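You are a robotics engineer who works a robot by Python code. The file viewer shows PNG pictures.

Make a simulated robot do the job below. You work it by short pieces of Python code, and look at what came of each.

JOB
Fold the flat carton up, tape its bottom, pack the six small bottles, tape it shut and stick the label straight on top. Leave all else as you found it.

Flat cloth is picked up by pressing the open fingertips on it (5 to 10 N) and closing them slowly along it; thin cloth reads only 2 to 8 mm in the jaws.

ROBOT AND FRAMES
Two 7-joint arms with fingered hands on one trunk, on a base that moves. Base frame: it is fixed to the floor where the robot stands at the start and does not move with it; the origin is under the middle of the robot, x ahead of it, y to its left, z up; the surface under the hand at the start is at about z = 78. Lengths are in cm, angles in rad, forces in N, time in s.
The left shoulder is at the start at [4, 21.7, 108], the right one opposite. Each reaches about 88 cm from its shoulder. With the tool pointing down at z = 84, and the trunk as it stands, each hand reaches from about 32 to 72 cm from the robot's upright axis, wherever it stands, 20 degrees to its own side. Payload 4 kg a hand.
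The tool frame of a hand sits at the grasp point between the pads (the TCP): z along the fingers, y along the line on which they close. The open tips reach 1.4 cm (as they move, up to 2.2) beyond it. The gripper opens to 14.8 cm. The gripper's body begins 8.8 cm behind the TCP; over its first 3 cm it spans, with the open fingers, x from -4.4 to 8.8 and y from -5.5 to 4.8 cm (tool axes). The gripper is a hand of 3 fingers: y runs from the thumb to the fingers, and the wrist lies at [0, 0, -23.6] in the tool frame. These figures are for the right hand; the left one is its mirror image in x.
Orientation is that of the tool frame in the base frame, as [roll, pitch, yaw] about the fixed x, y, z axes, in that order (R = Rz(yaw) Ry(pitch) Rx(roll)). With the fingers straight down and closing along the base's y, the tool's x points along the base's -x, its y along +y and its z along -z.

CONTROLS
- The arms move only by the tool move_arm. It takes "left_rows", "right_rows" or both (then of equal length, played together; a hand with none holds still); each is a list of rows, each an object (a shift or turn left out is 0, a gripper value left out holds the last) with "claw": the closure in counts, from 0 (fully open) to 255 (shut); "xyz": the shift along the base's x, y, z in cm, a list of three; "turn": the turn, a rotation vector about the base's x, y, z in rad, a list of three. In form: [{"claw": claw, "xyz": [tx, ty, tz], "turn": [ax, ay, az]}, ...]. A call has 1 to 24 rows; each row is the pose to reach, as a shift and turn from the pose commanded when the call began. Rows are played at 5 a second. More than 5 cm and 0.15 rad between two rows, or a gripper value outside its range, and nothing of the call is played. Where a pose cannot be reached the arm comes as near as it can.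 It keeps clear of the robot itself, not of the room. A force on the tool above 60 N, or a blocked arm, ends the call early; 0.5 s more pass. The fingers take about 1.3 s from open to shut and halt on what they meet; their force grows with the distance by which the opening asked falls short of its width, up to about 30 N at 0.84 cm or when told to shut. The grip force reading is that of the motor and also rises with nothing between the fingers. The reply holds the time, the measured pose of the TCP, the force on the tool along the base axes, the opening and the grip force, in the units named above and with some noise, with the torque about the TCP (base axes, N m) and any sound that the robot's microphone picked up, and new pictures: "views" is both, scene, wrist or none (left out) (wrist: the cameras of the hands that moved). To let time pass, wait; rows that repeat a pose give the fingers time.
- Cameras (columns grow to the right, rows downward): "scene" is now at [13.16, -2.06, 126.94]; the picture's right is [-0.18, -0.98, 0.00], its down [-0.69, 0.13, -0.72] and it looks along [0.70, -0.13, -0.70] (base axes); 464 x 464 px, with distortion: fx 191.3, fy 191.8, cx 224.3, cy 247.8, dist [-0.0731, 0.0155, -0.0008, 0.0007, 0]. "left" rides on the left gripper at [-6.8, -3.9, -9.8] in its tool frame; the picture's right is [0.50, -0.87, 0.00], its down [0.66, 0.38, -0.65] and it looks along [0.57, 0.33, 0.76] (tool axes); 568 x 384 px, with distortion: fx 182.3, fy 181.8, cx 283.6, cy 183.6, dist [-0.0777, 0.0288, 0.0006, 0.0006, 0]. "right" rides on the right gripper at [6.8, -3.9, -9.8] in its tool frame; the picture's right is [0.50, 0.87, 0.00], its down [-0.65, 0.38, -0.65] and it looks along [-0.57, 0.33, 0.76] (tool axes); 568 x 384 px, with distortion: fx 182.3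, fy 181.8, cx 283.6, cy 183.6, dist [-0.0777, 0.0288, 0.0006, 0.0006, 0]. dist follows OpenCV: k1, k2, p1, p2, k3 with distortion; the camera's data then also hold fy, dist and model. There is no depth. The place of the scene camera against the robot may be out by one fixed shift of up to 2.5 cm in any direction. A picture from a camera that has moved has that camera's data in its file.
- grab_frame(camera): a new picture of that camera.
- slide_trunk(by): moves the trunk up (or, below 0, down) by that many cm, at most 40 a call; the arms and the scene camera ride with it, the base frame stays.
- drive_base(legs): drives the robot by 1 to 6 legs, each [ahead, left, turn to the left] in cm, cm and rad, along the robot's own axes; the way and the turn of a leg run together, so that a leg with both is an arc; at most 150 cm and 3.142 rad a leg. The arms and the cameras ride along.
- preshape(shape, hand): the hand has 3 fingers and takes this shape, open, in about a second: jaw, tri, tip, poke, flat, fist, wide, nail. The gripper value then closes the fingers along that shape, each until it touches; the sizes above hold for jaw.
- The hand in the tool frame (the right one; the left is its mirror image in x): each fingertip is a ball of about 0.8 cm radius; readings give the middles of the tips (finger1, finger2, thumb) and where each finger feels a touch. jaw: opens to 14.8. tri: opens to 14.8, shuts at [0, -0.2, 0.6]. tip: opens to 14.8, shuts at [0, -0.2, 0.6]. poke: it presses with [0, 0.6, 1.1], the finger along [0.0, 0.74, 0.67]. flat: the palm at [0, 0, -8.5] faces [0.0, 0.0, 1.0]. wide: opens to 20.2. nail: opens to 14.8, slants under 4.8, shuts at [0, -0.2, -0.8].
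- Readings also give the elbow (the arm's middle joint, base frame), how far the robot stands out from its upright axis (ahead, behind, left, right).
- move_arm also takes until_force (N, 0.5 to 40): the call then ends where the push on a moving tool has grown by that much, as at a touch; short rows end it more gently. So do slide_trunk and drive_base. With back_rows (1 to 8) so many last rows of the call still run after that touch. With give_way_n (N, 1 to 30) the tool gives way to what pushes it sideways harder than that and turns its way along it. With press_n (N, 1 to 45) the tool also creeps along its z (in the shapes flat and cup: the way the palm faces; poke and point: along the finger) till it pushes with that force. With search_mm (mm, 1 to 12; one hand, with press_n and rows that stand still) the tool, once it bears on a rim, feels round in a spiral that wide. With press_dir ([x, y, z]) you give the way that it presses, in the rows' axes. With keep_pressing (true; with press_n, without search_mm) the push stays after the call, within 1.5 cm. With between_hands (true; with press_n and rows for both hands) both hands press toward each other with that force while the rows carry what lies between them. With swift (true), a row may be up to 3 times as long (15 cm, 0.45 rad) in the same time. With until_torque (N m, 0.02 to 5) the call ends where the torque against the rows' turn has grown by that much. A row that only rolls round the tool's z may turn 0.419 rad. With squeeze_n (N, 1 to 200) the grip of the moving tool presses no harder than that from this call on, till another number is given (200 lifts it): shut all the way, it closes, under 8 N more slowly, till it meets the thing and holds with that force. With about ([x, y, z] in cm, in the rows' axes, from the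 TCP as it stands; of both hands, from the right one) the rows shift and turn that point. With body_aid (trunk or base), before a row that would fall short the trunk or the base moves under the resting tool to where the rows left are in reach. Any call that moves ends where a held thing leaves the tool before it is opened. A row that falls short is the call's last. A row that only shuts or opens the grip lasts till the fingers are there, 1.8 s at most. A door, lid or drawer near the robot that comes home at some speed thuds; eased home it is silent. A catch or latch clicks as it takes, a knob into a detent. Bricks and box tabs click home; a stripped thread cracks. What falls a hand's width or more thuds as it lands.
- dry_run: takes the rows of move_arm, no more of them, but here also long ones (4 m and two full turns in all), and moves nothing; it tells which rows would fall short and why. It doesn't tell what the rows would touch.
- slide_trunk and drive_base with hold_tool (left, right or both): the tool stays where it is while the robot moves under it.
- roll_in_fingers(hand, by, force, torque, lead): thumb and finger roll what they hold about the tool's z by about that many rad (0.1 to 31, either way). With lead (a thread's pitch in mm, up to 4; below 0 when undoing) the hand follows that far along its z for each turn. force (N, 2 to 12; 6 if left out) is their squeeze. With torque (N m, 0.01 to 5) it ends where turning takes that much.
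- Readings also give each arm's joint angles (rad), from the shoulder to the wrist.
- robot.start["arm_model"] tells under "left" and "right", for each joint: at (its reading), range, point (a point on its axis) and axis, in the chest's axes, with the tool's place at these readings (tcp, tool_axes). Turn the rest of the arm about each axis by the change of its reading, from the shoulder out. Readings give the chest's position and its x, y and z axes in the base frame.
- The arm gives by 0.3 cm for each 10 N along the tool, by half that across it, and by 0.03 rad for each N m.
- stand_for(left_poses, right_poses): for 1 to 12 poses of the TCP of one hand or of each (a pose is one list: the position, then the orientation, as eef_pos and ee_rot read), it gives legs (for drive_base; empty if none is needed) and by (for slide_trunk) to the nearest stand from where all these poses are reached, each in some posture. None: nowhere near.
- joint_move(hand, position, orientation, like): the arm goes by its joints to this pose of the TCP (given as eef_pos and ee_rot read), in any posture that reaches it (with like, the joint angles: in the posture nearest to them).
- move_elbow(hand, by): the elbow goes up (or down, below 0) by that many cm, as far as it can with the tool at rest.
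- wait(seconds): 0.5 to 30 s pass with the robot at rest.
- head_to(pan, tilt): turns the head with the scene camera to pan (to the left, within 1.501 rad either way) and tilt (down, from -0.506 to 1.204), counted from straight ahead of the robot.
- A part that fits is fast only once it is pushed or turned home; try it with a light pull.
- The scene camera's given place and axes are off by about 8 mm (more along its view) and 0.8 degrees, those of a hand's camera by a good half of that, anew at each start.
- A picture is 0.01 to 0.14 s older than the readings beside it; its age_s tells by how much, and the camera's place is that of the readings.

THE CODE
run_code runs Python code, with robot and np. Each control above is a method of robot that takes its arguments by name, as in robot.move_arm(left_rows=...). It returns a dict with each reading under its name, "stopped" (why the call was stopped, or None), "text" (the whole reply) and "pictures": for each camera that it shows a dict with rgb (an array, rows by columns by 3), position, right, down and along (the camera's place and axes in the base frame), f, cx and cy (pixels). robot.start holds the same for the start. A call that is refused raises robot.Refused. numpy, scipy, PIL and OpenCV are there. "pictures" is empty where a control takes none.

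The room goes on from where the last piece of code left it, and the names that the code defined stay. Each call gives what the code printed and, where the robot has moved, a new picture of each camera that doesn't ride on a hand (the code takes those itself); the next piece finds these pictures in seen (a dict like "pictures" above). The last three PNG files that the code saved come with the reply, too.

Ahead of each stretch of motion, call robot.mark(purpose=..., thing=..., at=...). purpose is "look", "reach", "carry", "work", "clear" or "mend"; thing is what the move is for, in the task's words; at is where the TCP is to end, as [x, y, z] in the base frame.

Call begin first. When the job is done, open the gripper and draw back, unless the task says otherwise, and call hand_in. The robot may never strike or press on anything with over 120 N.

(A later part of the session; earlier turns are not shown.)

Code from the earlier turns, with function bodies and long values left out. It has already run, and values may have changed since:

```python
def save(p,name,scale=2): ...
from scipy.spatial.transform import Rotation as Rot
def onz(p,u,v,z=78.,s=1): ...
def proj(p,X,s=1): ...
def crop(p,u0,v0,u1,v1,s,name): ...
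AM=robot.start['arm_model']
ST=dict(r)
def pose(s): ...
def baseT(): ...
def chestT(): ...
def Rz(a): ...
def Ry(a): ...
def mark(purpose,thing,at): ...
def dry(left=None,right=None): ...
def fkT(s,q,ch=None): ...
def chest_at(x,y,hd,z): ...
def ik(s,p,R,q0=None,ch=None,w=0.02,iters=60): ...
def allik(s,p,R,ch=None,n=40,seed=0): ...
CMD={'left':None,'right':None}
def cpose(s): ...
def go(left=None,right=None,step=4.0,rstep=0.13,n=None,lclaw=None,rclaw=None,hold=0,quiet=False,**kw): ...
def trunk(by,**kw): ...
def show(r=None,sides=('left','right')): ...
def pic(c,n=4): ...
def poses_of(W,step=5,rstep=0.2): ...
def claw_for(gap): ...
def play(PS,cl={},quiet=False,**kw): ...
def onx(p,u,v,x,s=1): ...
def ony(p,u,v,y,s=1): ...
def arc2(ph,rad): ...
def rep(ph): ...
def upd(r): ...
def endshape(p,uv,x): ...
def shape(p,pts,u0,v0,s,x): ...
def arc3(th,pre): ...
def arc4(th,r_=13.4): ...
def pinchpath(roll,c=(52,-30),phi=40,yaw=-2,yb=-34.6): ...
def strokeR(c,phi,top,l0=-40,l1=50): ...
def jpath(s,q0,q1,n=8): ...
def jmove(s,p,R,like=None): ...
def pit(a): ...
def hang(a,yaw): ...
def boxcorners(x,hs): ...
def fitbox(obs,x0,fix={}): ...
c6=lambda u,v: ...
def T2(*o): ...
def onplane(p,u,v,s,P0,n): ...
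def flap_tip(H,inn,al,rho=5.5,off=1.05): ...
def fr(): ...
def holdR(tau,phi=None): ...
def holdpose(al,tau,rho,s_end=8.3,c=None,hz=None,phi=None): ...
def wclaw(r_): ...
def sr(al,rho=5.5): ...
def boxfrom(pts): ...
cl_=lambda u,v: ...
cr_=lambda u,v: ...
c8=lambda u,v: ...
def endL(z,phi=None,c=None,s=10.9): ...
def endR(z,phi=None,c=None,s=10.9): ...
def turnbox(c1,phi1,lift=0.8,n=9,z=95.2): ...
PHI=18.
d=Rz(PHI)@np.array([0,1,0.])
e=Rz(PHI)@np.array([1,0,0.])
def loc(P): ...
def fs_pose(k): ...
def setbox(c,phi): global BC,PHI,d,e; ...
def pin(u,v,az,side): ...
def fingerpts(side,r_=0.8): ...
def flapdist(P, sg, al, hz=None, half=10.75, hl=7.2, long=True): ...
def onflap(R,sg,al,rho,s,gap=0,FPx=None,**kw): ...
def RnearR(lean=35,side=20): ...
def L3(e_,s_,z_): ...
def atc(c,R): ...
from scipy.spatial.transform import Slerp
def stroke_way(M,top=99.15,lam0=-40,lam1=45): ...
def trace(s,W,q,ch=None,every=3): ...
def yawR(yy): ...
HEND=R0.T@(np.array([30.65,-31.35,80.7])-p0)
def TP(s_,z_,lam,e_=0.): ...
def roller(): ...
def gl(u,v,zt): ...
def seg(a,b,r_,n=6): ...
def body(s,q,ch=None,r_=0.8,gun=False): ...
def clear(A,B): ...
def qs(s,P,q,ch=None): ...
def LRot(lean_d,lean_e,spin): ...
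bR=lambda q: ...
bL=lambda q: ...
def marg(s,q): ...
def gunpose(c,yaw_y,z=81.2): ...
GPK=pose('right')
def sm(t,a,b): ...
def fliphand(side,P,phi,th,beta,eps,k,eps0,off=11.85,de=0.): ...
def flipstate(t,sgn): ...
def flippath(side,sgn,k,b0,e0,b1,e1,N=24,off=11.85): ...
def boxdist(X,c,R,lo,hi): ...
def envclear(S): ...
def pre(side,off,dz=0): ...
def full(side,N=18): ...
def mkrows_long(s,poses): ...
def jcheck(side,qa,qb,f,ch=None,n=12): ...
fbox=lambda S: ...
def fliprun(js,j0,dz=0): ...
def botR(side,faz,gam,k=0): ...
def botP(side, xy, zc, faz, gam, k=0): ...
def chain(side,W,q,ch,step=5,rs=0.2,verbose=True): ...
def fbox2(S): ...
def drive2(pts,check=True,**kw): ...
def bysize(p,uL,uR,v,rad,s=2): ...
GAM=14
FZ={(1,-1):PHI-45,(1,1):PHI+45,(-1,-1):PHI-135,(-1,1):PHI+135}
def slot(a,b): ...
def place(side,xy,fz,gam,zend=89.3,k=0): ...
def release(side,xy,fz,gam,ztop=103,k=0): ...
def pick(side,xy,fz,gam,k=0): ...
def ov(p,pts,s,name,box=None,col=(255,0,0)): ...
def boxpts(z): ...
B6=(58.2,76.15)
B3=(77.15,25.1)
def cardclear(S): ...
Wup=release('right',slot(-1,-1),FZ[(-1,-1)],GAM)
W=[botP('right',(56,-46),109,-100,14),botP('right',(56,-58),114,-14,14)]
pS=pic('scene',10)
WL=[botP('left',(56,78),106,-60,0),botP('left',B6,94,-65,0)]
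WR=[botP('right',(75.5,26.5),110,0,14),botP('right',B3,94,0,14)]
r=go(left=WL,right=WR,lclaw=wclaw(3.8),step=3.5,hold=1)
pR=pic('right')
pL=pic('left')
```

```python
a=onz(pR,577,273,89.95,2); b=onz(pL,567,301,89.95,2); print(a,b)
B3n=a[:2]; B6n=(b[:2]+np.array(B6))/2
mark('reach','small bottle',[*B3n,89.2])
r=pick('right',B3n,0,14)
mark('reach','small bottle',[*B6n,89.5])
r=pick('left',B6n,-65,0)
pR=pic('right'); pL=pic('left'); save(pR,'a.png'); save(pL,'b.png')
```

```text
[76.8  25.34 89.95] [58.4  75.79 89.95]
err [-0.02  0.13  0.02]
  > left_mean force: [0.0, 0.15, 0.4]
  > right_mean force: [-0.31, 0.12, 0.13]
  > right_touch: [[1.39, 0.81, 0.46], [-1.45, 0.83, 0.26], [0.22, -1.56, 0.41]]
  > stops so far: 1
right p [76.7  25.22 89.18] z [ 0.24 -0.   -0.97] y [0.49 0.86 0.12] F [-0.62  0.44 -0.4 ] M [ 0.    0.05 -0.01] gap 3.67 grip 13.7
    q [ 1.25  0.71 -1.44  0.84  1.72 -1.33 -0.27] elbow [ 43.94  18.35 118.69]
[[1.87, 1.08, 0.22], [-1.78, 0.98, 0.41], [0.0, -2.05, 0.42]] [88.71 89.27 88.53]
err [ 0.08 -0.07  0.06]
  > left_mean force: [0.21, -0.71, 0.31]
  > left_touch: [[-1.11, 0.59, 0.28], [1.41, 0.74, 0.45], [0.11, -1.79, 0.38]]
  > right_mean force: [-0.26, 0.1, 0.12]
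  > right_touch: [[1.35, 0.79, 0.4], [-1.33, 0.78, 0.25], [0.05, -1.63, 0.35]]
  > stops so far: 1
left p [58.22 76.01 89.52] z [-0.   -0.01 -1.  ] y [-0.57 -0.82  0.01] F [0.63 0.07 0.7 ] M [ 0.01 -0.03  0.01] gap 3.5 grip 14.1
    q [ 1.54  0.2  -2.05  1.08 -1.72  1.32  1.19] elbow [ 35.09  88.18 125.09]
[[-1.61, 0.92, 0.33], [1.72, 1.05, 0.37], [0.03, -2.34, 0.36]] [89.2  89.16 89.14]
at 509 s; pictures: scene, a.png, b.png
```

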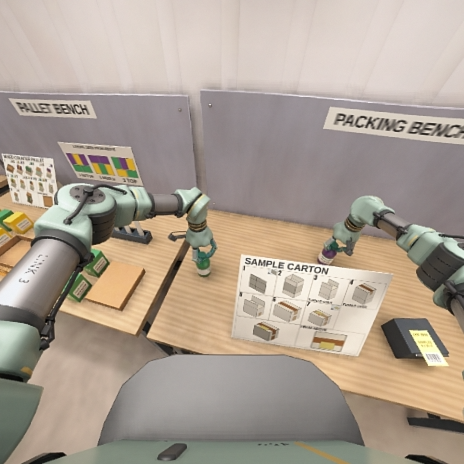

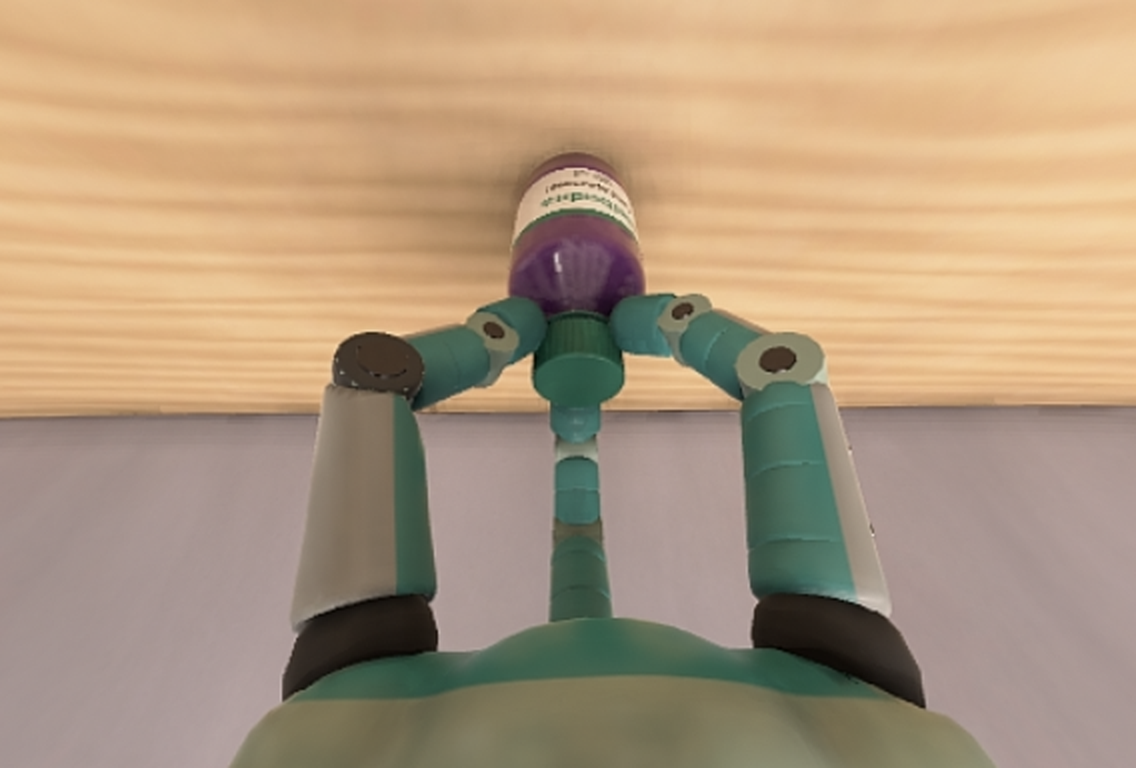

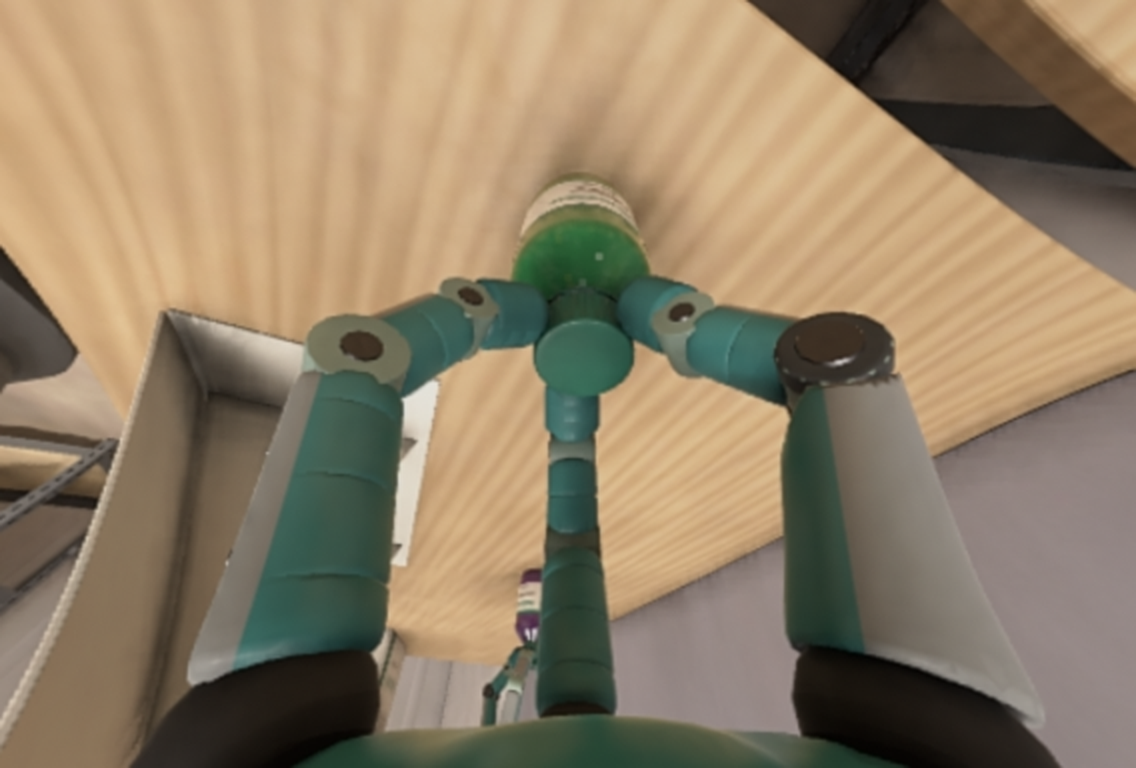

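```python
def restand(p,R,frm,to):
    Rr=Rz(to[2]-frm[2]); q_=Rr@(np.array(p)-np.array([frm[0],frm[1],0]))+np.array([to[0],to[1],0]); return q_,Rr@R
b=baseT(); now=(b[0],b[1],np.degrees(b[2])); fin=(1.2,-33,0)
gR=botP('right',slot(-1,1),118,FZ[(-1,1)],GAM); gL=botP('left',(50,0),118,PHI-120,0)
gRn=restand(*gR,fin,now); gLn=restand(*gL,fin,now); print(gRn[0],gLn[0])
qR=np.array(ST['right_joint angles']); qL=np.array(ST['left_joint angles'])
WR=[botP('right',B3n,95,0,14),botP('right',(74,27),108,15,14),botP('right',(64,38),118,75,14),gRn]
WL=[botP('left',B6n,95,-65,0),botP('left',(55,82),112,-78,0),gLn]
q=chain('right',[pose('right')]+WR,qR,None)
chF=chest_at(*fin,127.3)
q=chain('right',[gR,botP('right',slot(-1,1),89.5,FZ[(-1,1)],GAM)],q,chF)
ql=chain('left',[pose('left')]+WL,qL,None)
print(clear(body('left',ql,chF,2),body('right',q,chF,2)))
ql=chain('left',[gL,botP('left',slot(-1,0),112,PHI-120,0),botP('left',slot(-1,0),89.5,PHI-120,0)],ql,chF)
dry(left=WL,right=WR)
```

```text
[ 51.19  66.37 118.58] [ 41.79  96.39 118.6 ]
   [77. 25. 96.] [ 1.36  0.75 -1.44  0.92  1.78 -1.47 -0.19] elb [ 44.  17. 122.] err 0.0 0.83
   [ 74.  27. 109.] [ 1.57  0.85 -1.41  1.16  1.99 -1.78 -0.22] elb [ 43.  14. 128.] err 0.0 0.83
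   [ 64.  38. 119.] [ 1.7   0.83 -1.32  1.43  2.44 -2.11 -0.75] elb [ 43.  15. 132.] err 0.0 0.42
   [ 51.  66. 119.] [ 1.66  0.09 -1.23  1.15  2.75 -2.49 -1.57] elb [ 47.  41. 132.] err 0.0 0.11
   [ 52. -31.  90.] [ 1.    0.03 -0.95  1.13  1.89 -2.31 -1.97] elb [ 37. -53. 109.] err 0.0 0.24
   [58. 76. 96.] [ 1.64  0.22 -2.05  1.13 -1.7   1.41  1.16] elb [ 35.  88. 129.] err 0.0 0.51
   [ 55.  82. 113.] [ 1.98  0.4  -2.06  1.3  -1.61  1.66  0.76] elb [ 30.  94. 140.] err 0.0 0.51
   [ 42.  96. 119.] [ 2.29  0.85 -2.21  1.65 -1.69  1.79  0.38] elb [ 15. 105. 143.] err 0.0 0.36
(np.float64(26.0), np.int64(23), np.int64(13))
   [ 54. -38. 113.] [ 1.95  0.   -1.94  1.24 -1.57  1.65  0.92] elb [ 39. -14. 140.] err 0.0 0.4
   [ 54. -38.  90.] [ 1.55 -0.04 -2.06  1.18 -1.75  1.31  1.11] elb [ 41. -15. 125.] err 0.0 0.36
every row is in reach
left fingertips at the last pose, as now bent (base frame): [[18.4, 103.6, 118.2], [20.6, 101.0, 118.3], [21.9, 104.7, 118.2]]
right fingertips at the last pose, as now bent (base frame): [[36.7, 74.0, 117.9], [33.7, 76.0, 118.6], [36.7, 77.7, 117.9]]
at 509 s; pictures: scene
```

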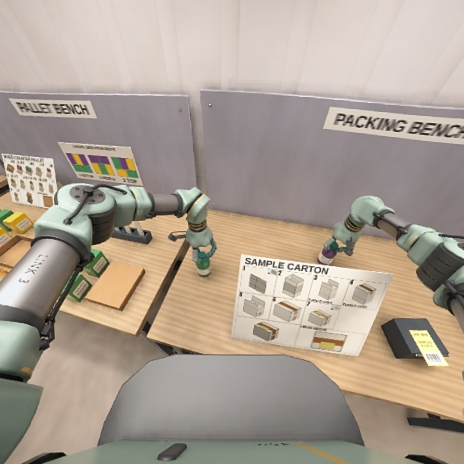

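```python
mark('carry','small bottle',botP('right',slot(-1,1),89.5,FZ[(-1,1)],GAM)[0])
WR=[botP('right',B3n,95,0,14),botP('right',(74,27),108,15,14),botP('right',(65,37),118,70,14),botP('right',(58,50),118.3,120,14)]
CMD['left']=CMD['right']=None
r=go(left=WL,right=WR,step=3.5)
pR=pic('right'); pL=pic('left'); save(pR,'a.png',1); save(pL,'b.png',1)
if not r['stopped'] and ST['left_opening']>3 if 'left_opening' in ST else True:
    print([k for k in ST])
```

```text
> left_touch: [[-1.1, 0.62, 0.36], [1.6, 0.77, 0.45], [0.11, -1.86, 0.36]]
  > right_touch: [[1.43, 0.82, 0.35], [-1.31, 0.76, 0.3], [0.13, -1.54, 0.41]]
  > stops so far: 1
left p [ 41.78  96.47 118.62] z [ 0.  0. -1.] y [-0.85 -0.52 -0.  ] F [-0.48 -0.31 -3.6 ] M [ 0.    0.   -0.02] gap 3.48 grip 20.6
    q [ 2.32  0.86 -2.22  1.67 -1.68  1.79  0.39] elbow [ 14.24 104.75 143.4 ]
right p [ 57.94  50.06 118.76] z [-0.12  0.21 -0.97] y [-0.99 -0.02  0.12] F [-0.46 -0.72 -2.8 ] M [ 0.03  0.   -0.01] gap 3.57 grip 19.9
    q [ 1.68  0.59 -1.27  1.46  2.63 -2.24 -1.15] elbow [ 46.52  22.64 131.99]
['stopped', 'text', 'clock', 'left_eef_pos', 'left_ee_rot', 'left_ft_force', 'left_ft_torque', 'left_finger_gap', 'left_gripper_force', 'left_shape', 'left_fingertips', 'left_joint angles', 'left_elbow', 'right_eef_pos', 'right_ee_rot', 'right_ft_force', 'right_ft_torque', 'right_finger_gap', 'right_gripper_force', 'right_shape', 'right_fingertips', 'right_joint angles', 'right_elbow', 'trunk travel left (down, up)', 'robot x, y, heading', 'stands out', 'chest position', 'chest axes', 'head pan, tilt', 'pictures', "left joints allow a turn about the tool's z of", 'left_mean force', 'right_mean force', 'stopped in row 4 (left hand)', 'stopped in row 5 (left hand)', "right joints allow a turn about the tool's z of", 'stopped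 in row 6 (left hand)', 'stopped in row 4 (right hand)', 'stopped in row 8 (right hand)', 'stopped in row 8 (left hand)', 'stopped in row 9 (right hand)', 'heard', 'stopped in row 7 (right hand)', 'left_still pressing with', 'the trunk leant on something, up to 10 N', 'stops so far', 'stopped in leg 1', 'the trunk leant on something, up to 7 N', 'right hand out of reach, approached as far as the arm can', 'stopped in row 6 (right hand)', 'left_touch', 'right_touch']
at 515 s; pictures: scene, a.png, b.png
```

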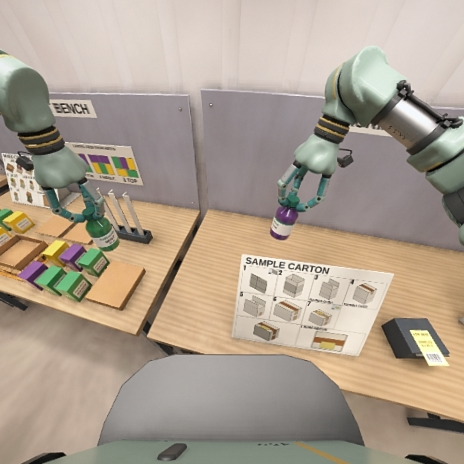

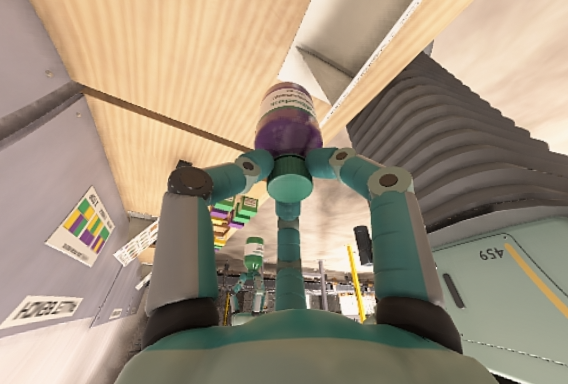

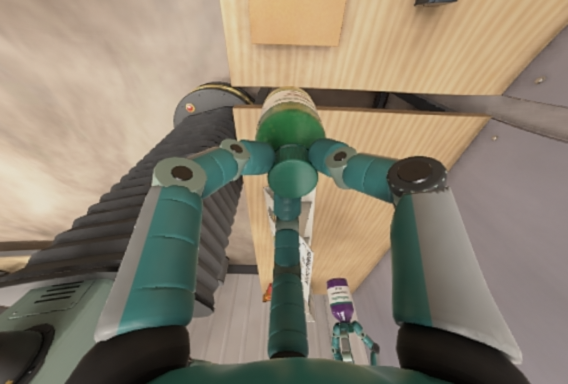

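```python
r=drive2([(1.0,30,0),(0.8,-33,0)])
W=[botP('right',slot(-1,1),112,FZ[(-1,1)],GAM)]
r=go(right=W,step=3.5)
pS=pic('scene'); pR=pic('right'); pL=pic('left')
ov(pS,pts_:=boxpts(99.2)+boxpts(78.05)+[np.r_[slot(a,b),90.7] for a in(-1,1) for b in (-1,0,1)],6,'a.png',(185,205,300,320)); ov(pR,pts_,2,'b.png'); ov(pL,pts_,2,'c.png')
```

```text
max Tx on the way 2.5
base [  1.01 -33.17] 0.08594366926962356 None
  > left_touch: [[-1.08, 0.67, 0.26], [1.47, 0.72, 0.45], [0.02, -1.8, 0.4]]
  > right_touch: [[1.36, 0.84, 0.45], [-1.28, 0.87, 0.29], [0.07, -1.6, 0.37]]
  > stops so far: 1
right p [ 52.21 -31.09 112.8 ] z [-0.22  0.11 -0.97] y [-0.83 -0.54  0.12] F [-0.55 -0.19 -3.1 ] M [-0.   -0.02  0.01] gap 3.56 grip 20.3
    q [ 1.55  0.11 -1.23  1.23  2.59 -2.4  -1.62] elbow [ 41.45 -56.17 127.63]
at 523 s; pictures: scene, a.png, b.png, c.png
```

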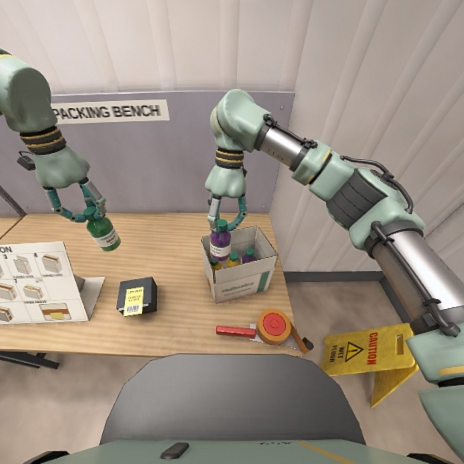

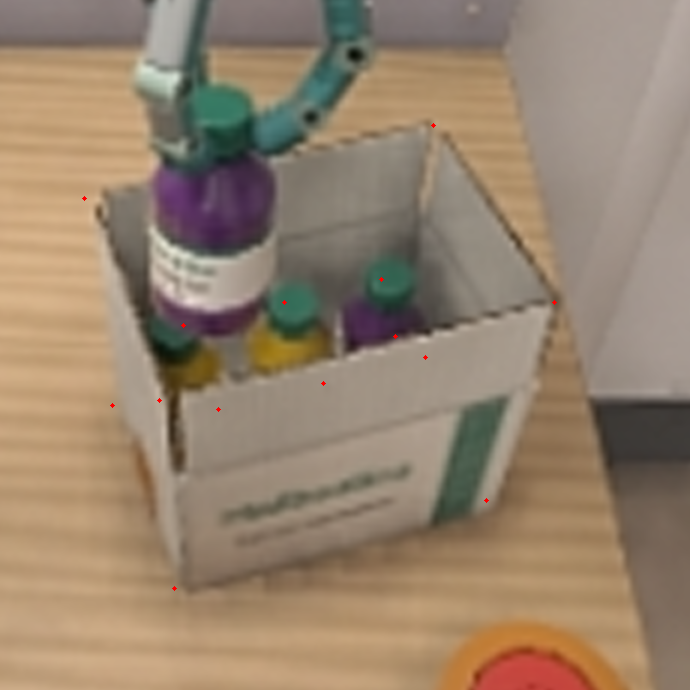

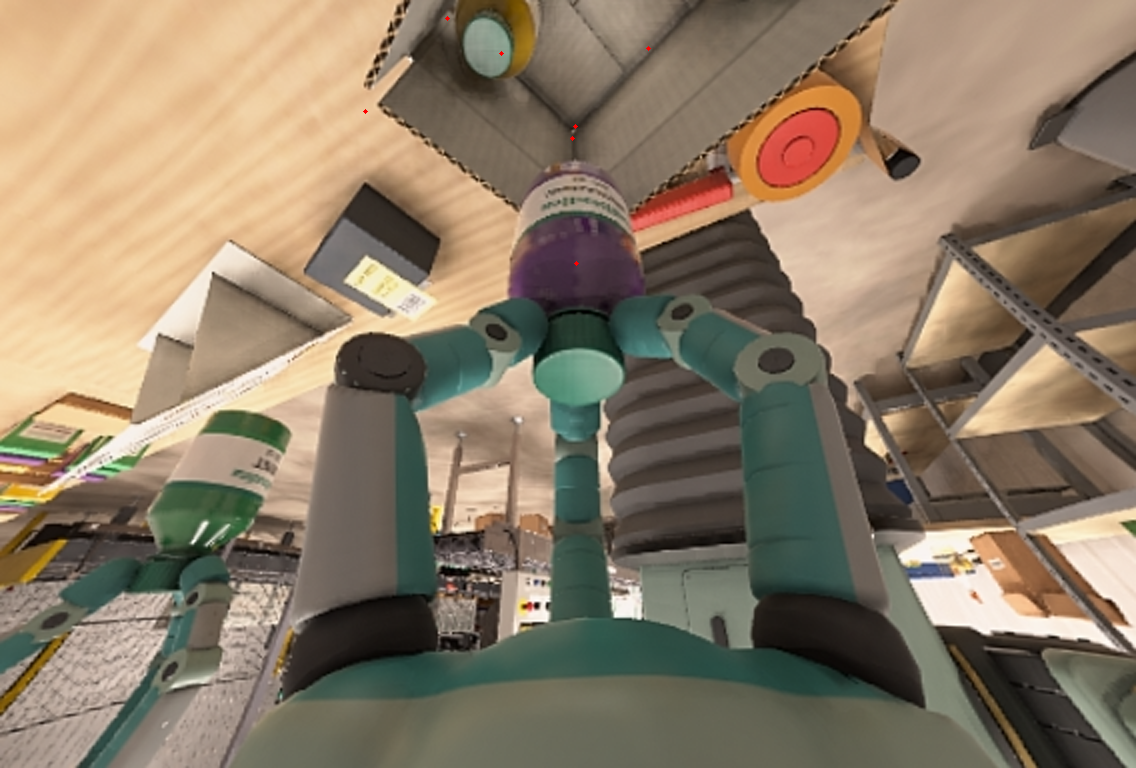

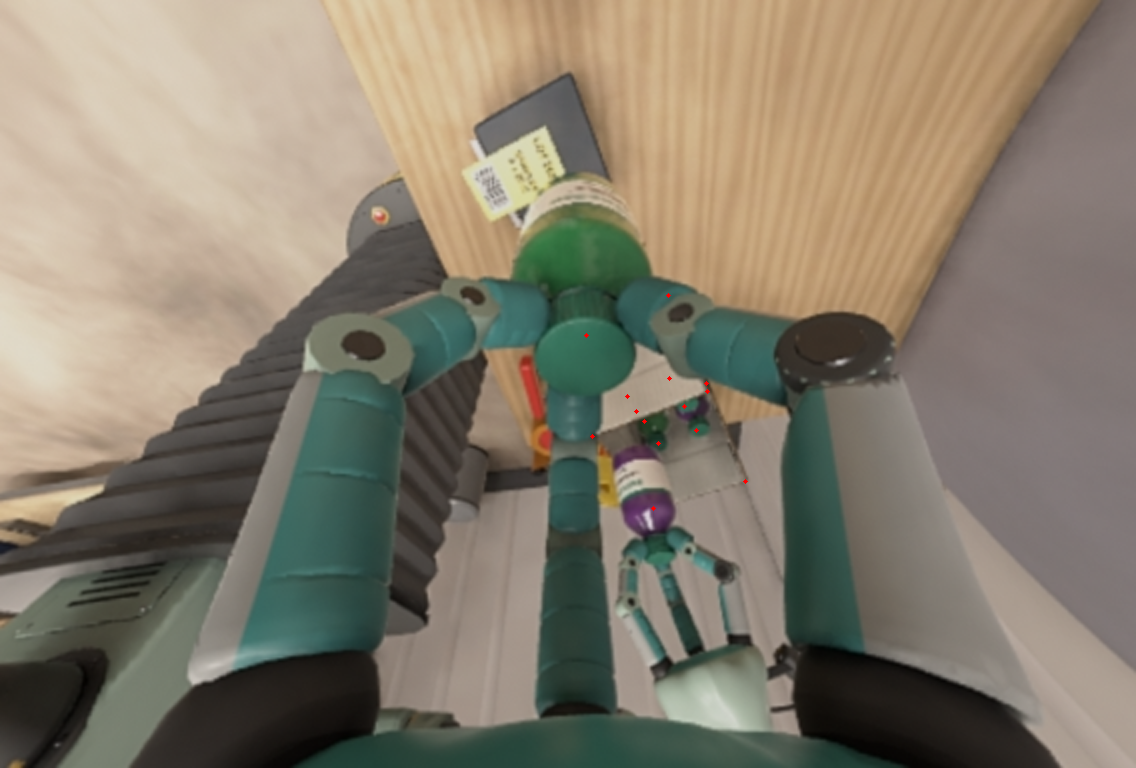

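```python
CMD['right']=None
xy5=slot(-1,1)-0.1*d[:2]
r=place('right',xy5,FZ[(-1,1)],GAM)
pR=pic('right'); save(pR,'b.png')
```

```text
before [-0.9  0.5 -2.9]
STOPPED: stopped in row 6 (right hand): the force on the tool changed by as much as was asked; the commanded pose now lies on the row's line, as far along as the tool got
  > left_touch: [[-1.06, 0.65, 0.32], [1.39, 0.77, 0.39], [0.05, -1.81, 0.38]]
  > right_touch: [[1.38, 0.84, 0.36], [-1.23, 0.79, 0.29], [0.14, -1.54, 0.46]]
  > stops so far: 1
  > stopped in row 6 (right hand): the force on the tool changed by as much as was asked; the commanded pose now lies on the row's line, as far along as the tool got
right p [ 51.85 -31.61  89.87] z [-0.21  0.11 -0.97] y [-0.83 -0.54  0.12] F [-0.8   0.07 -2.2 ] M [ 0.04 -0.01  0.01] gap 3.5 grip 19.7
    q [ 1.03  0.06 -1.02  1.18  1.92 -2.25 -1.95] elbow [ 37.3  -54.57 109.76]
tips at [-3.4   6.18 89.29]
at 526 s; pictures: scene, b.png
```

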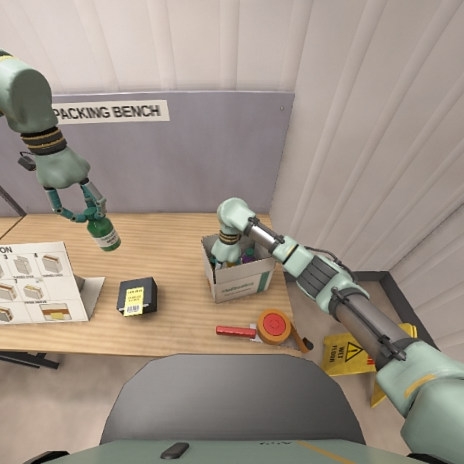

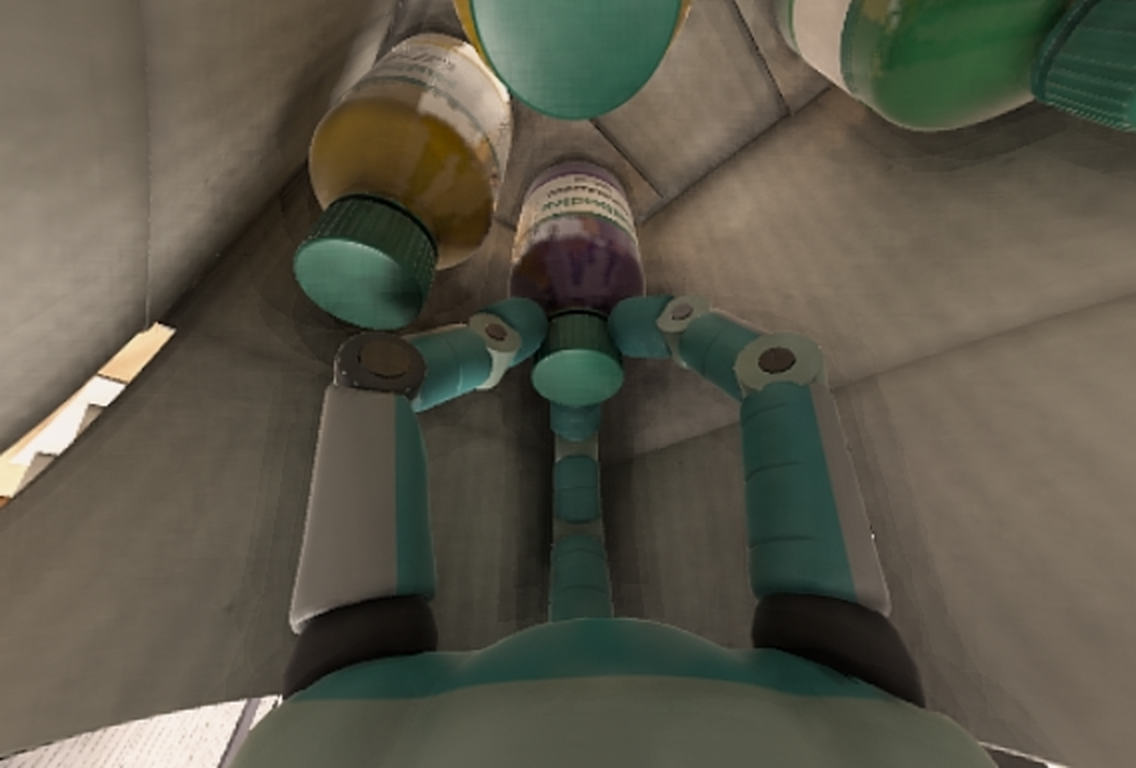

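```python
HZ=91.85; top=92.3
def tapeway(top):
    return [TP(-20,top-3,-10,-9),TP(-14.5,top-4.8,-40),TP(-11.35,top-4.8,-40),TP(-11.35,top-0.5,-40),TP(-10.3,top+.25,-35),TP(-1.5,top+.25,-5),TP(9.9,top+.25,40),TP(11.2,top-0.8,37),TP(11.2,top-5.8,24),TP(11.2,top-5.8,2),TP(14,top-5,14),TP(15.5,top-2,35)]
for p,R in tapeway(top): print(loc(p),'wrist',(p-23.6*R[:,2]).round(1),'handle end',loc(p+R@HEND),'cam',loc(p+R@np.array([7.6,-4.4,-11])))
```

```text
[ -9.45 -22.22 101.91] wrist [ 31.9 -67.5 101.9] handle end [ -8.96 -12.16 118.13] cam [-20.45 -28.58 107.98]
[ -0.45 -22.73  97.31] wrist [ 40.7 -65.3  97.3] handle end [  0.04 -22.12 116.39] cam [-11.45 -31.26  99.39]
[ -0.45 -19.58  97.31] wrist [ 39.7 -62.3  97.3] handle end [  0.04 -18.97 116.39] cam [-11.45 -28.11  99.39]
[ -0.45 -19.58 101.61] wrist [ 39.7 -62.3 101.6] handle end [  0.04 -18.97 120.69] cam [-11.45 -28.11 103.69]
[ -0.45 -17.65 103.04] wrist [ 39.1 -60.5 103. ] handle end [  0.04 -15.38 121.99] cam [-11.45 -25.97 105.85]
[ -0.45  -2.62 105.31] wrist [ 34.6 -46.1 105.3] handle end [  0.04   8.82 120.58] cam [-11.45  -8.42 111.9 ]
[ -0.45  18.13 102.36] wrist [ 28.4 -26.3 102.4] handle end [  0.04  37.02 105.07] cam [-11.45  18.69 111.12]
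[ -0.45  18.91 101.73] wrist [ 28.2 -25.6 101.7] handle end [  0.04  37.63 105.43] cam [-11.45  19.01 110.51]
[-0.45 16.41 98.2 ] wrist [ 29.  -28.   98.2] handle end [  0.04  33.82 106.01] cam [-11.45  14.53 106.78]
[-0.45 11.65 99.3 ] wrist [ 30.4 -32.5  99.3] handle end [  0.04  24.86 113.07] cam [-11.45   6.69 106.55]
[-0.45 17.1  99.73] wrist [ 28.7 -27.3  99.7] handle end [  0.04  32.89 110.45] cam [-11.45  13.76 107.85]
[ -0.45  22.85 100.79] wrist [ 27.  -21.8 100.8] handle end [  0.04  41.43 105.14] cam [-11.45  22.64 109.57]
at 526 s; pictures: none, as the robot has not moved
```

```python
import itertools,time
def bestq(side,p,R,ch,cond,n=14):
    S=[s_ for s_ in allik(side,p,R,ch,n=n) if cond(s_[0])]
    return max(S,key=lambda s_:s_[2])[0] if S else None
def runway(side,W,q,ch):
    out=[]
    for i in range(len(W)-1):
        mm=9;err=0
        for p,R in poses_of(W[i:i+2],6,0.25)[1:]:
            q,ep,er,pts=ik(side,p,R,q,ch,iters=20); mm=min(mm,marg(side,q)); err=max(err,ep+er*10)
        out.append(mm if err<0.3 else -round(err,1))
    return q,out
GP=(GPK[0],GPK[1]) if isinstance(GPK,tuple) else GPK
print(GP)
t0=time.time()
TW=tapeway(top)
for x,y,hd,z in [(-3,-40,0,124),(-6,-40,0,124),(-6,-46,0,124),(-9,-40,0,124),(-6,-34,0,124),(-6,-40,0,118),(-3,-46,8,124),(-6,-46,8,118)]:
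    ch=chest_at(x,y,hd,z)
    q=bestq('right',*GP,ch,lambda q:q[5]<0 and q[6]<0 and q[2]<0)
    if q is None: print(x,y,hd,z,'no grip'); continue
    via=(np.array([43,-55,97.]),Slerp([0,1],Rot.from_matrix([GP[1],TW[0][1]]))(0.5).as_matrix())
    qq,o=runway('right',[GP,(GP[0]+[0,0,9],GP[1]),via]+TW,q,ch)
    print(x,y,hd,z,q.round(2),o)
print(time.time()-t0)
```

```text
(array([ 37.58, -48.65,  81.22]), array([[ 0.98, -0.2 ,  0.  ],
       [-0.2 , -0.98, -0.  ],
       [ 0.  ,  0.  , -1.  ]]))
-3 -40 0 124 [ 0.58  0.29 -0.85  1.87  1.79 -2.67 -2.38] [0.17, 0.11, 0.14, 0.45, 0.53, 0.58, 0.56, 0.32, 0.06, 0.12, 0.18, 0.21, 0.14, 0.04]
-6 -40 0 124 [ 0.55  0.19 -0.69  1.76  1.77 -2.8  -2.45] [0.04, 0.05, 0.04, 0.08, 0.15, 0.21, 0.19, 0.05, 0.03, 0.1, 0.15, 0.17, 0.1, 0.05]
-6 -46 0 124 [ 0.72  0.18 -1.    1.67  1.66 -2.44 -2.49] [0.32, 0.21, 0.06, 0.13, 0.2, 0.25, 0.23, 0.07, 0.03, 0.02, 0.08, 0.13, 0.05, np.float64(-7.3)]
-9 -40 0 124 [ 0.77  0.31 -0.98  1.64  1.65 -2.31 -2.67] [0.42, 0.15, 0.11, 0.15, 0.21, 0.26, 0.25, 0.04, 0.03, 0.08, 0.12, 0.14, 0.07, 0.02]
-6 -34 0 124 [ 0.59  0.39 -0.76  1.82  1.74 -2.55 -2.62] [0.25, np.float64(-3.3), np.float64(-19.8), np.float64(-18.9), np.float64(-20.7), np.float64(-19.2), np.float64(-19.3), np.float64(-20.1), 0.03, 0.09, 0.32, 0.34, 0.27, 0.18]
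-6 -40 0 118 [ 1.01  0.43 -1.25  1.86  1.88 -2.2  -2.44] [0.58, 0.16, 0.1, 0.13, 0.21, 0.28, 0.27, 0.07, 0.06, 0.11, 0.19, 0.21, 0.14, 0.05]
-3 -46 8 124 [ 0.73  0.39 -1.1   1.89  1.72 -2.34 -2.29] [0.45, np.float64(-1.8), 0.04, 0.12, 0.19, 0.25, 0.22, 0.04, 0.03, 0.03, 0.08, 0.11, 0.04, 0.03]
-6 -46 8 118 [ 1.01  0.44 -1.26  1.89  1.88 -2.21 -2.27] [0.55, 0.05, 0.06, 0.43, 0.68, 0.6, 0.57, 0.49, 0.15, 0.13, 0.19, 0.23, 0.15, 0.04]
3.413043975830078
at 526 s; pictures: none, as the robot has not moved
```

```python
def ikm(s,p,R,q,ch,it=3):
    rg=np.array(AM[s]['range'])
    q,ep,er,pts=ik(s,p,R,q,ch,iters=20)
    for k in range(it):
        P_,R_,pts,axs=fkT(s,q,ch); J=np.vstack([np.cross(axs,P_-pts).T/30,axs.T]); nv=np.linalg.svd(J)[2][-1]
        g=np.exp(-(q-rg[:,0])/0.25)-np.exp(-(rg[:,1]-q)/0.25)
        q=q+nv*np.clip(nv@g*0.4,-0.06,0.06)
        q,ep,er,pts=ik(s,p,R,q,ch,iters=6)
    return q,ep,er,pts
def runway(side,W,q,ch,verbose=False):
    out=[]
    for i in range(len(W)-1):
        mm=9;err=0
        for p,R in poses_of(W[i:i+2],4,0.14)[1:]:
            q,ep,er,pts=ikm(side,p,R,q,ch); mm=min(mm,marg(side,q)); err=max(err,ep+er*10)
        out.append(mm if err<0.3 else -round(float(err),1))
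        if verbose: print('   ',i,loc(W[i+1][0]),q.round(2),'elb',pts[3].round(0),out[-1])
    return q,out
print(np.array(AM['right']['range']))
for x,y,hd,z in [(-3,-40,0,124),(-3,-36,0,124),(-6,-38,0,120),(-3,-40,0,118),(-6,-40,-5,120),(0,-38,0,124),(-3,-38,-6,124)]:
    ch=chest_at(x,y,hd,z)
    q=bestq('right',*GP,ch,lambda q:q[5]<0 and q[6]<0 and q[2]<0)
    if q is None: print(x,y,hd,z,'no grip'); continue
    via=(np.array([43,-57,97.]),Slerp([0,1],Rot.from_matrix([GP[1],TW[0][1]]))(0.5).as_matrix())
    qq,o=runway('right',[GP,(GP[0]+[0,0,9],GP[1]),via]+TW,q,ch,verbose=(y==-40 and z==124))
    print(x,y,hd,z,q.round(2),o)
```

```text
[[-1.15  2.97]
 [-0.4   2.57]
 [-2.57  2.57]
 [ 0.03  2.51]
 [-2.86  2.86]
 [-2.86  2.86]
 [-3.    3.  ]]
    0 [-22.02  -5.91  90.22] [ 1.03  0.45 -1.23  2.01  2.03 -2.34 -2.23] elb [ 31. -75. 107.] 0.31
    1 [-19.34 -15.5   97.  ] [ 0.56  0.9  -0.74  2.4   1.12 -1.5  -2.58] elb [ 16. -89. 105.] 0.11
    2 [ -9.45 -22.22 101.91] [ 0.24  0.71 -0.52  2.07 -0.15 -0.58 -2.23] elb [ 10. -84.  97.] 0.13
    3 [ -0.45 -22.73  97.31] [ 0.38  0.48 -0.51  1.66 -0.13 -0.32 -1.99] elb [ 16. -77.  94.] 0.54
    4 [ -0.45 -19.58  97.31] [ 0.36  0.42 -0.52  1.71 -0.16 -0.39 -1.98] elb [ 15. -75.  93.] 0.81
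    5 [ -0.45 -19.58 101.61] [ 0.43  0.49 -0.57  1.81 -0.06 -0.54 -1.92] elb [ 17. -77.  95.] 0.7
    6 [ -0.45 -17.65 103.04] [ 0.46  0.48 -0.62  1.86 -0.07 -0.64 -1.93] elb [ 18. -77.  96.] 0.65
    7 [ -0.45  -2.62 105.31] [ 0.61  0.29 -0.97  1.95 -0.21 -1.11 -2.13] elb [ 23. -70.  96.] 0.56
    8 [ -0.45  18.13 102.36] [ 0.84 -0.12 -1.5   1.58 -0.23 -1.58 -2.36] elb [ 28. -54. 100.] 0.28
    9 [ -0.45  18.91 101.73] [ 0.83 -0.14 -1.51  1.55 -0.24 -1.58 -2.29] elb [ 27. -53. 100.] 0.26
    10 [-0.45 16.41 98.2 ] [ 0.78 -0.08 -1.51  1.53 -0.34 -1.49 -2.04] elb [ 26. -56.  99.] 0.29
    11 [-0.45 11.65 99.3 ] [ 0.74  0.04 -1.41  1.65 -0.37 -1.4  -1.77] elb [ 26. -60.  98.] 0.36
    12 [-0.45 17.1  99.73] [ 0.78 -0.1  -1.48  1.55 -0.32 -1.5  -1.91] elb [ 26. -55.  99.] 0.3
    13 [ -0.45  22.85 100.79] [ 0.85 -0.25 -1.58  1.42 -0.22 -1.61 -2.17] elb [ 27. -50. 101.] 0.15
-3 -40 0 124 [ 0.58  0.29 -0.85  1.87  1.79 -2.67 -2.38] [0.31, 0.11, 0.13, 0.54, 0.81, 0.7, 0.65, 0.56, 0.28, 0.26, 0.29, 0.36, 0.3, 0.15]
-3 -36 0 124 [ 0.59  0.41 -0.86  1.92  1.77 -2.54 -2.49] [0.42, 0.14, 0.17, 0.57, 0.82, 0.71, 0.66, 0.51, 0.39, 0.37, 0.4, 0.47, 0.41, 0.27]
-6 -38 0 120 [ 0.95  0.47 -1.22  1.85  1.82 -2.18 -2.52] [0.55, 0.19, 0.2, 0.57, 0.83, 0.75, 0.69, 0.57, 0.33, 0.31, 0.35, 0.42, 0.36, 0.21]
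-3 -40 0 118 [ 1.04  0.47 -1.33  1.97  1.88 -2.15 -2.35] [0.46, 0.06, 0.07, 0.41, 0.67, 0.59, 0.54, 0.47, 0.27, 0.25, 0.29, 0.36, 0.3, 0.15]
-6 -40 -5 120 [ 1.02  0.33 -1.31  1.75  1.8  -2.12 -2.56] [0.5, 0.24, 0.25, 0.62, 0.78, 0.81, 0.77, 0.62, 0.2, 0.18, 0.21, 0.28, 0.22, 0.07]
0 -38 0 124 [ 0.75  0.49 -1.17  2.    1.71 -2.26 -2.41] [0.37, 0.03, 0.05, 0.45, 0.7, 0.6, 0.54, 0.44, 0.33, 0.31, 0.35, 0.42, 0.36, 0.21]
-3 -38 -6 124 [ 0.87  0.37 -1.26  1.81  1.68 -2.14 -2.59] [0.49, 0.2, 0.22, 0.63, 0.8, 0.8, 0.74, 0.62, 0.25, 0.23, 0.26, 0.33, 0.27, 0.12]
at 526 s; pictures: none, as the robot has not moved
```

```python
SH=dict(long=False,hl=10.6,half=7.0,hz=HZ)
def spanP(smid,z,et=4.2,lean=17,r_=7.4):
    R=Rz(PHI)@Ry(-lean)@Rz(-PHI)@botR('left',PHI-120,0)
    T_=np.array([[r_*np.cos(np.radians(a)),r_*np.sin(np.radians(a)),0.6] for a in (30,150,-90)])@R.T
    o=np.argsort(T_@e)[:2]; return L3(et,smid,z)-T_[o].mean(0),R
RS1=RnearR(0,50); RN=RnearR(35,20)
hold1=atc(L3(0,7.7,93.1),holdR(55)); hold2=atc(L3(-1.2,-5.5,93.1),LRot(5,15,-70))
for x,y,hd,z in [(-6,-36,0,127.3),(-6,-36,0,124),(-6,-36,-3,124),(-7,-36,-3,122)]:
    ch=chest_at(x,y,hd,z); print(x,y,hd,z)
    q=bestq('right',*GP,ch,lambda q:q[5]<0 and q[6]<0 and q[2]<0)
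    via=(np.array([45,-57,97.]),Slerp([0,1],Rot.from_matrix([GP[1],TW[0][1]]))(0.5).as_matrix())
    qq,o=runway('right',[GP,(GP[0]+[0,0,9],GP[1]),via]+TW,q,ch); print('  tape',o)
    WLl=[botP('left',slot(-1,0),112,PHI-120,0),botP('left',slot(-1,0),89.5,PHI-120,0),botP('left',slot(-1,0),103,PHI-120,0),spanP(6,101),spanP(6,98.3),spanP(0,98.3),spanP(0,92.6),spanP(0,102),atc(L3(10,9,100),holdR(55)),atc(L3(8.6,7.7,97.5),holdR(55)),hold1]
    q=ik('left',*WLl[0],np.array([1.95,0,-1.94,1.24,-1.57,1.65,0.92]),ch)[0]
    ql,o=runway('left',WLl,q,ch,verbose=(hd==0 and z==124)); print('  left',o)
    WRr=[botP('right',slot(-1,1),105,FZ[(-1,1)],GAM),atc(L3(-3,-8,108),RnearR(0,20)),atc(L3(-3.2,-12.5,97),RS1),atc(L3(-3.2,-8,95.8),RS1),atc(L3(-9,0,97.5),RN),atc(L3(-2.5,0.5,93.1),RN)]
    q=ik('right',*WRr[0],np.array([1.55,0.11,-1.23,1.23,2.59,-2.4,-1.62]),ch)[0]
    qr,o=runway('right',WRr,q,ch,verbose=(hd==0 and z==124)); print('  right',o)
```

```text
-6 -36 0 127.3
  tape [0.16, 0.1, 0.13, 0.75, 0.83, 0.87, 0.85, 0.68, 0.38, 0.36, 0.39, 0.45, 0.4, 0.26]
  left [0.33, 0.36, 0.43, 0.52, 0.27, 0.2, 0.25, 0.39, 0.78, 0.9]
  right [0.23, -2.4, -1.8, 0.6, 0.7]
-6 -36 0 124
  tape [0.46, 0.17, 0.19, 0.67, 0.88, 0.83, 0.77, 0.62, 0.39, 0.37, 0.4, 0.46, 0.41, 0.27]
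    0 [-3.25 -0.15 90.1 ] [ 1.48 -0.05 -1.85  0.82 -1.91  1.57  0.7 ] elb [ 34. -19. 120.] 0.35
    1 [ -3.25  -0.15 103.6 ] [ 1.7  -0.02 -1.77  0.9  -1.9   1.81  0.63] elb [ 34. -18. 128.] 0.37
    2 [  7.56   6.   102.66] [ 1.68  0.12 -1.8   0.95 -2.1   1.59  0.68] elb [ 34. -13. 128.] 0.42
    3 [ 7.56  6.   99.96] [ 1.63  0.12 -1.8   0.95 -2.11  1.55  0.71] elb [ 34. -13. 126.] 0.52
    4 [ 7.56  0.   99.96] [ 1.59 -0.12 -1.79  0.55 -2.08  1.57  0.54] elb [ 34. -22. 124.] 0.28
    5 [ 7.56  0.   94.26] [ 1.49 -0.15 -1.78  0.47 -2.1   1.47  0.56] elb [ 33. -23. 121.] 0.25
    6 [  7.56   0.   103.66] [ 1.65 -0.12 -1.78  0.55 -2.08  1.63  0.5 ] elb [ 34. -22. 127.] 0.27
    7 [ 10.     9.49 100.34] [ 1.25  0.46 -1.13  0.83 -1.48  1.29  0.55] elb [ 30.  -0. 115.] 0.39
    8 [ 8.6   8.19 97.84] [ 1.19  0.46 -1.13  0.89 -1.48  1.22  0.6 ] elb [ 30.  -0. 113.] 0.86
    9 [-0.    8.19 93.44] [ 1.02  0.62 -1.15  1.38 -1.58  0.95  0.95] elb [ 25.   5. 109.] 0.93
  left [0.35, 0.37, 0.42, 0.52, 0.28, 0.25, 0.27, 0.39, 0.86, 0.93]
    0 [ -3.    -8.21 108.56] [ 1.55  0.25 -1.2   0.81  2.39 -2.15 -0.01] elb [ 34. -64. 125.] 0.23
    1 [ -3.2  -12.96  97.39] [ 1.31  0.21 -0.71  0.25  2.33 -2.19 -0.56] elb [ 33. -63. 117.] -1.9
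    2 [-3.2  -8.46 96.19] [ 1.28  0.14 -0.63  0.25  2.22 -2.15 -0.56] elb [ 33. -61. 116.] -1.2
    3 [-9.32 -0.21 97.96] [ 0.75  0.35 -0.63  1.95  1.43 -1.89  0.09] elb [ 23. -68. 100.] 0.57
    4 [-2.82  0.29 93.56] [ 0.77  0.24 -0.66  1.62  1.27 -1.66 -0.18] elb [ 25. -65. 100.] 0.65
  right [0.23, -1.9, -1.2, 0.57, 0.65]
-6 -36 -3 124
  tape [0.35, 0.13, 0.15, 0.71, 0.84, 0.87, 0.82, 0.66, 0.34, 0.32, 0.35, 0.42, 0.36, 0.22]
  left [0.43, 0.46, 0.51, 0.61, 0.4, 0.38, 0.39, 0.5, 0.95, 1.02]
  right [-1.4, -2.8, -2.2, 0.41, 0.53]
-7 -36 -3 122
  tape [0.42, 0.16, 0.17, 0.7, 0.86, 0.88, 0.82, 0.66, 0.34, 0.32, 0.35, 0.42, 0.36, 0.22]
  left [0.4, 0.44, 0.48, 0.59, 0.35, 0.34, 0.34, 0.45, 0.9, 1.0]
  right [-1.3, -3.4, -2.7, 0.43, 0.54]
at 526 s; pictures: none, as the robot has not moved
```

```python
mark('clear','small bottle',[45,-34.5,105])
Wup=release('right',xy5,FZ[(-1,1)],GAM,ztop=103)
r=go(right=Wup+[botP('right',xy5-3*d[:2],108,FZ[(-1,1)]-20,GAM)],step=2.6,quiet=True)
print(pose('right')[0],r['stopped'])
pR=pic('right'); save(pR,'b.png')
mark('carry','small bottle',botP('left',slot(-1,0),89.5,PHI-120,0)[0])
r=drive2([(-6,-36,0)])
r=trunk(124-chestT()[0][2])
show(None)
```

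```text
[ 52.84 -34.46 108.56] None
max Tx on the way 0.3
base [ -6.07 -35.92] -0.37242256683503544 None
chest [ -5.49 -35.7  124.17] None
left p [ 42.82  -2.52 115.32] z [ 0.  0. -1.] y [-0.96 -0.29 -0.  ] F [-0.31  0.48 -3.7 ] M [-0.01 -0.02  0.  ] gap 3.48 grip 20.2
    q [ 2.31  0.86 -2.22  1.67 -1.68  1.78  0.39] elbow [ 18.22  11.52 140.35]
right p [ 45.71 -37.28 105.36] z [-0.16  0.18 -0.97] y [-0.97 -0.22  0.12] F [-0.37 -0.74  0.8 ] M [-0.   -0.02  0.01] gap 4.17 grip 0.0
    q [ 1.44  0.24 -1.19  1.38  2.41 -2.25 -1.4 ] elbow [ 33.67 -63.72 120.33]
at 533 s; pictures: scene, b.png
```

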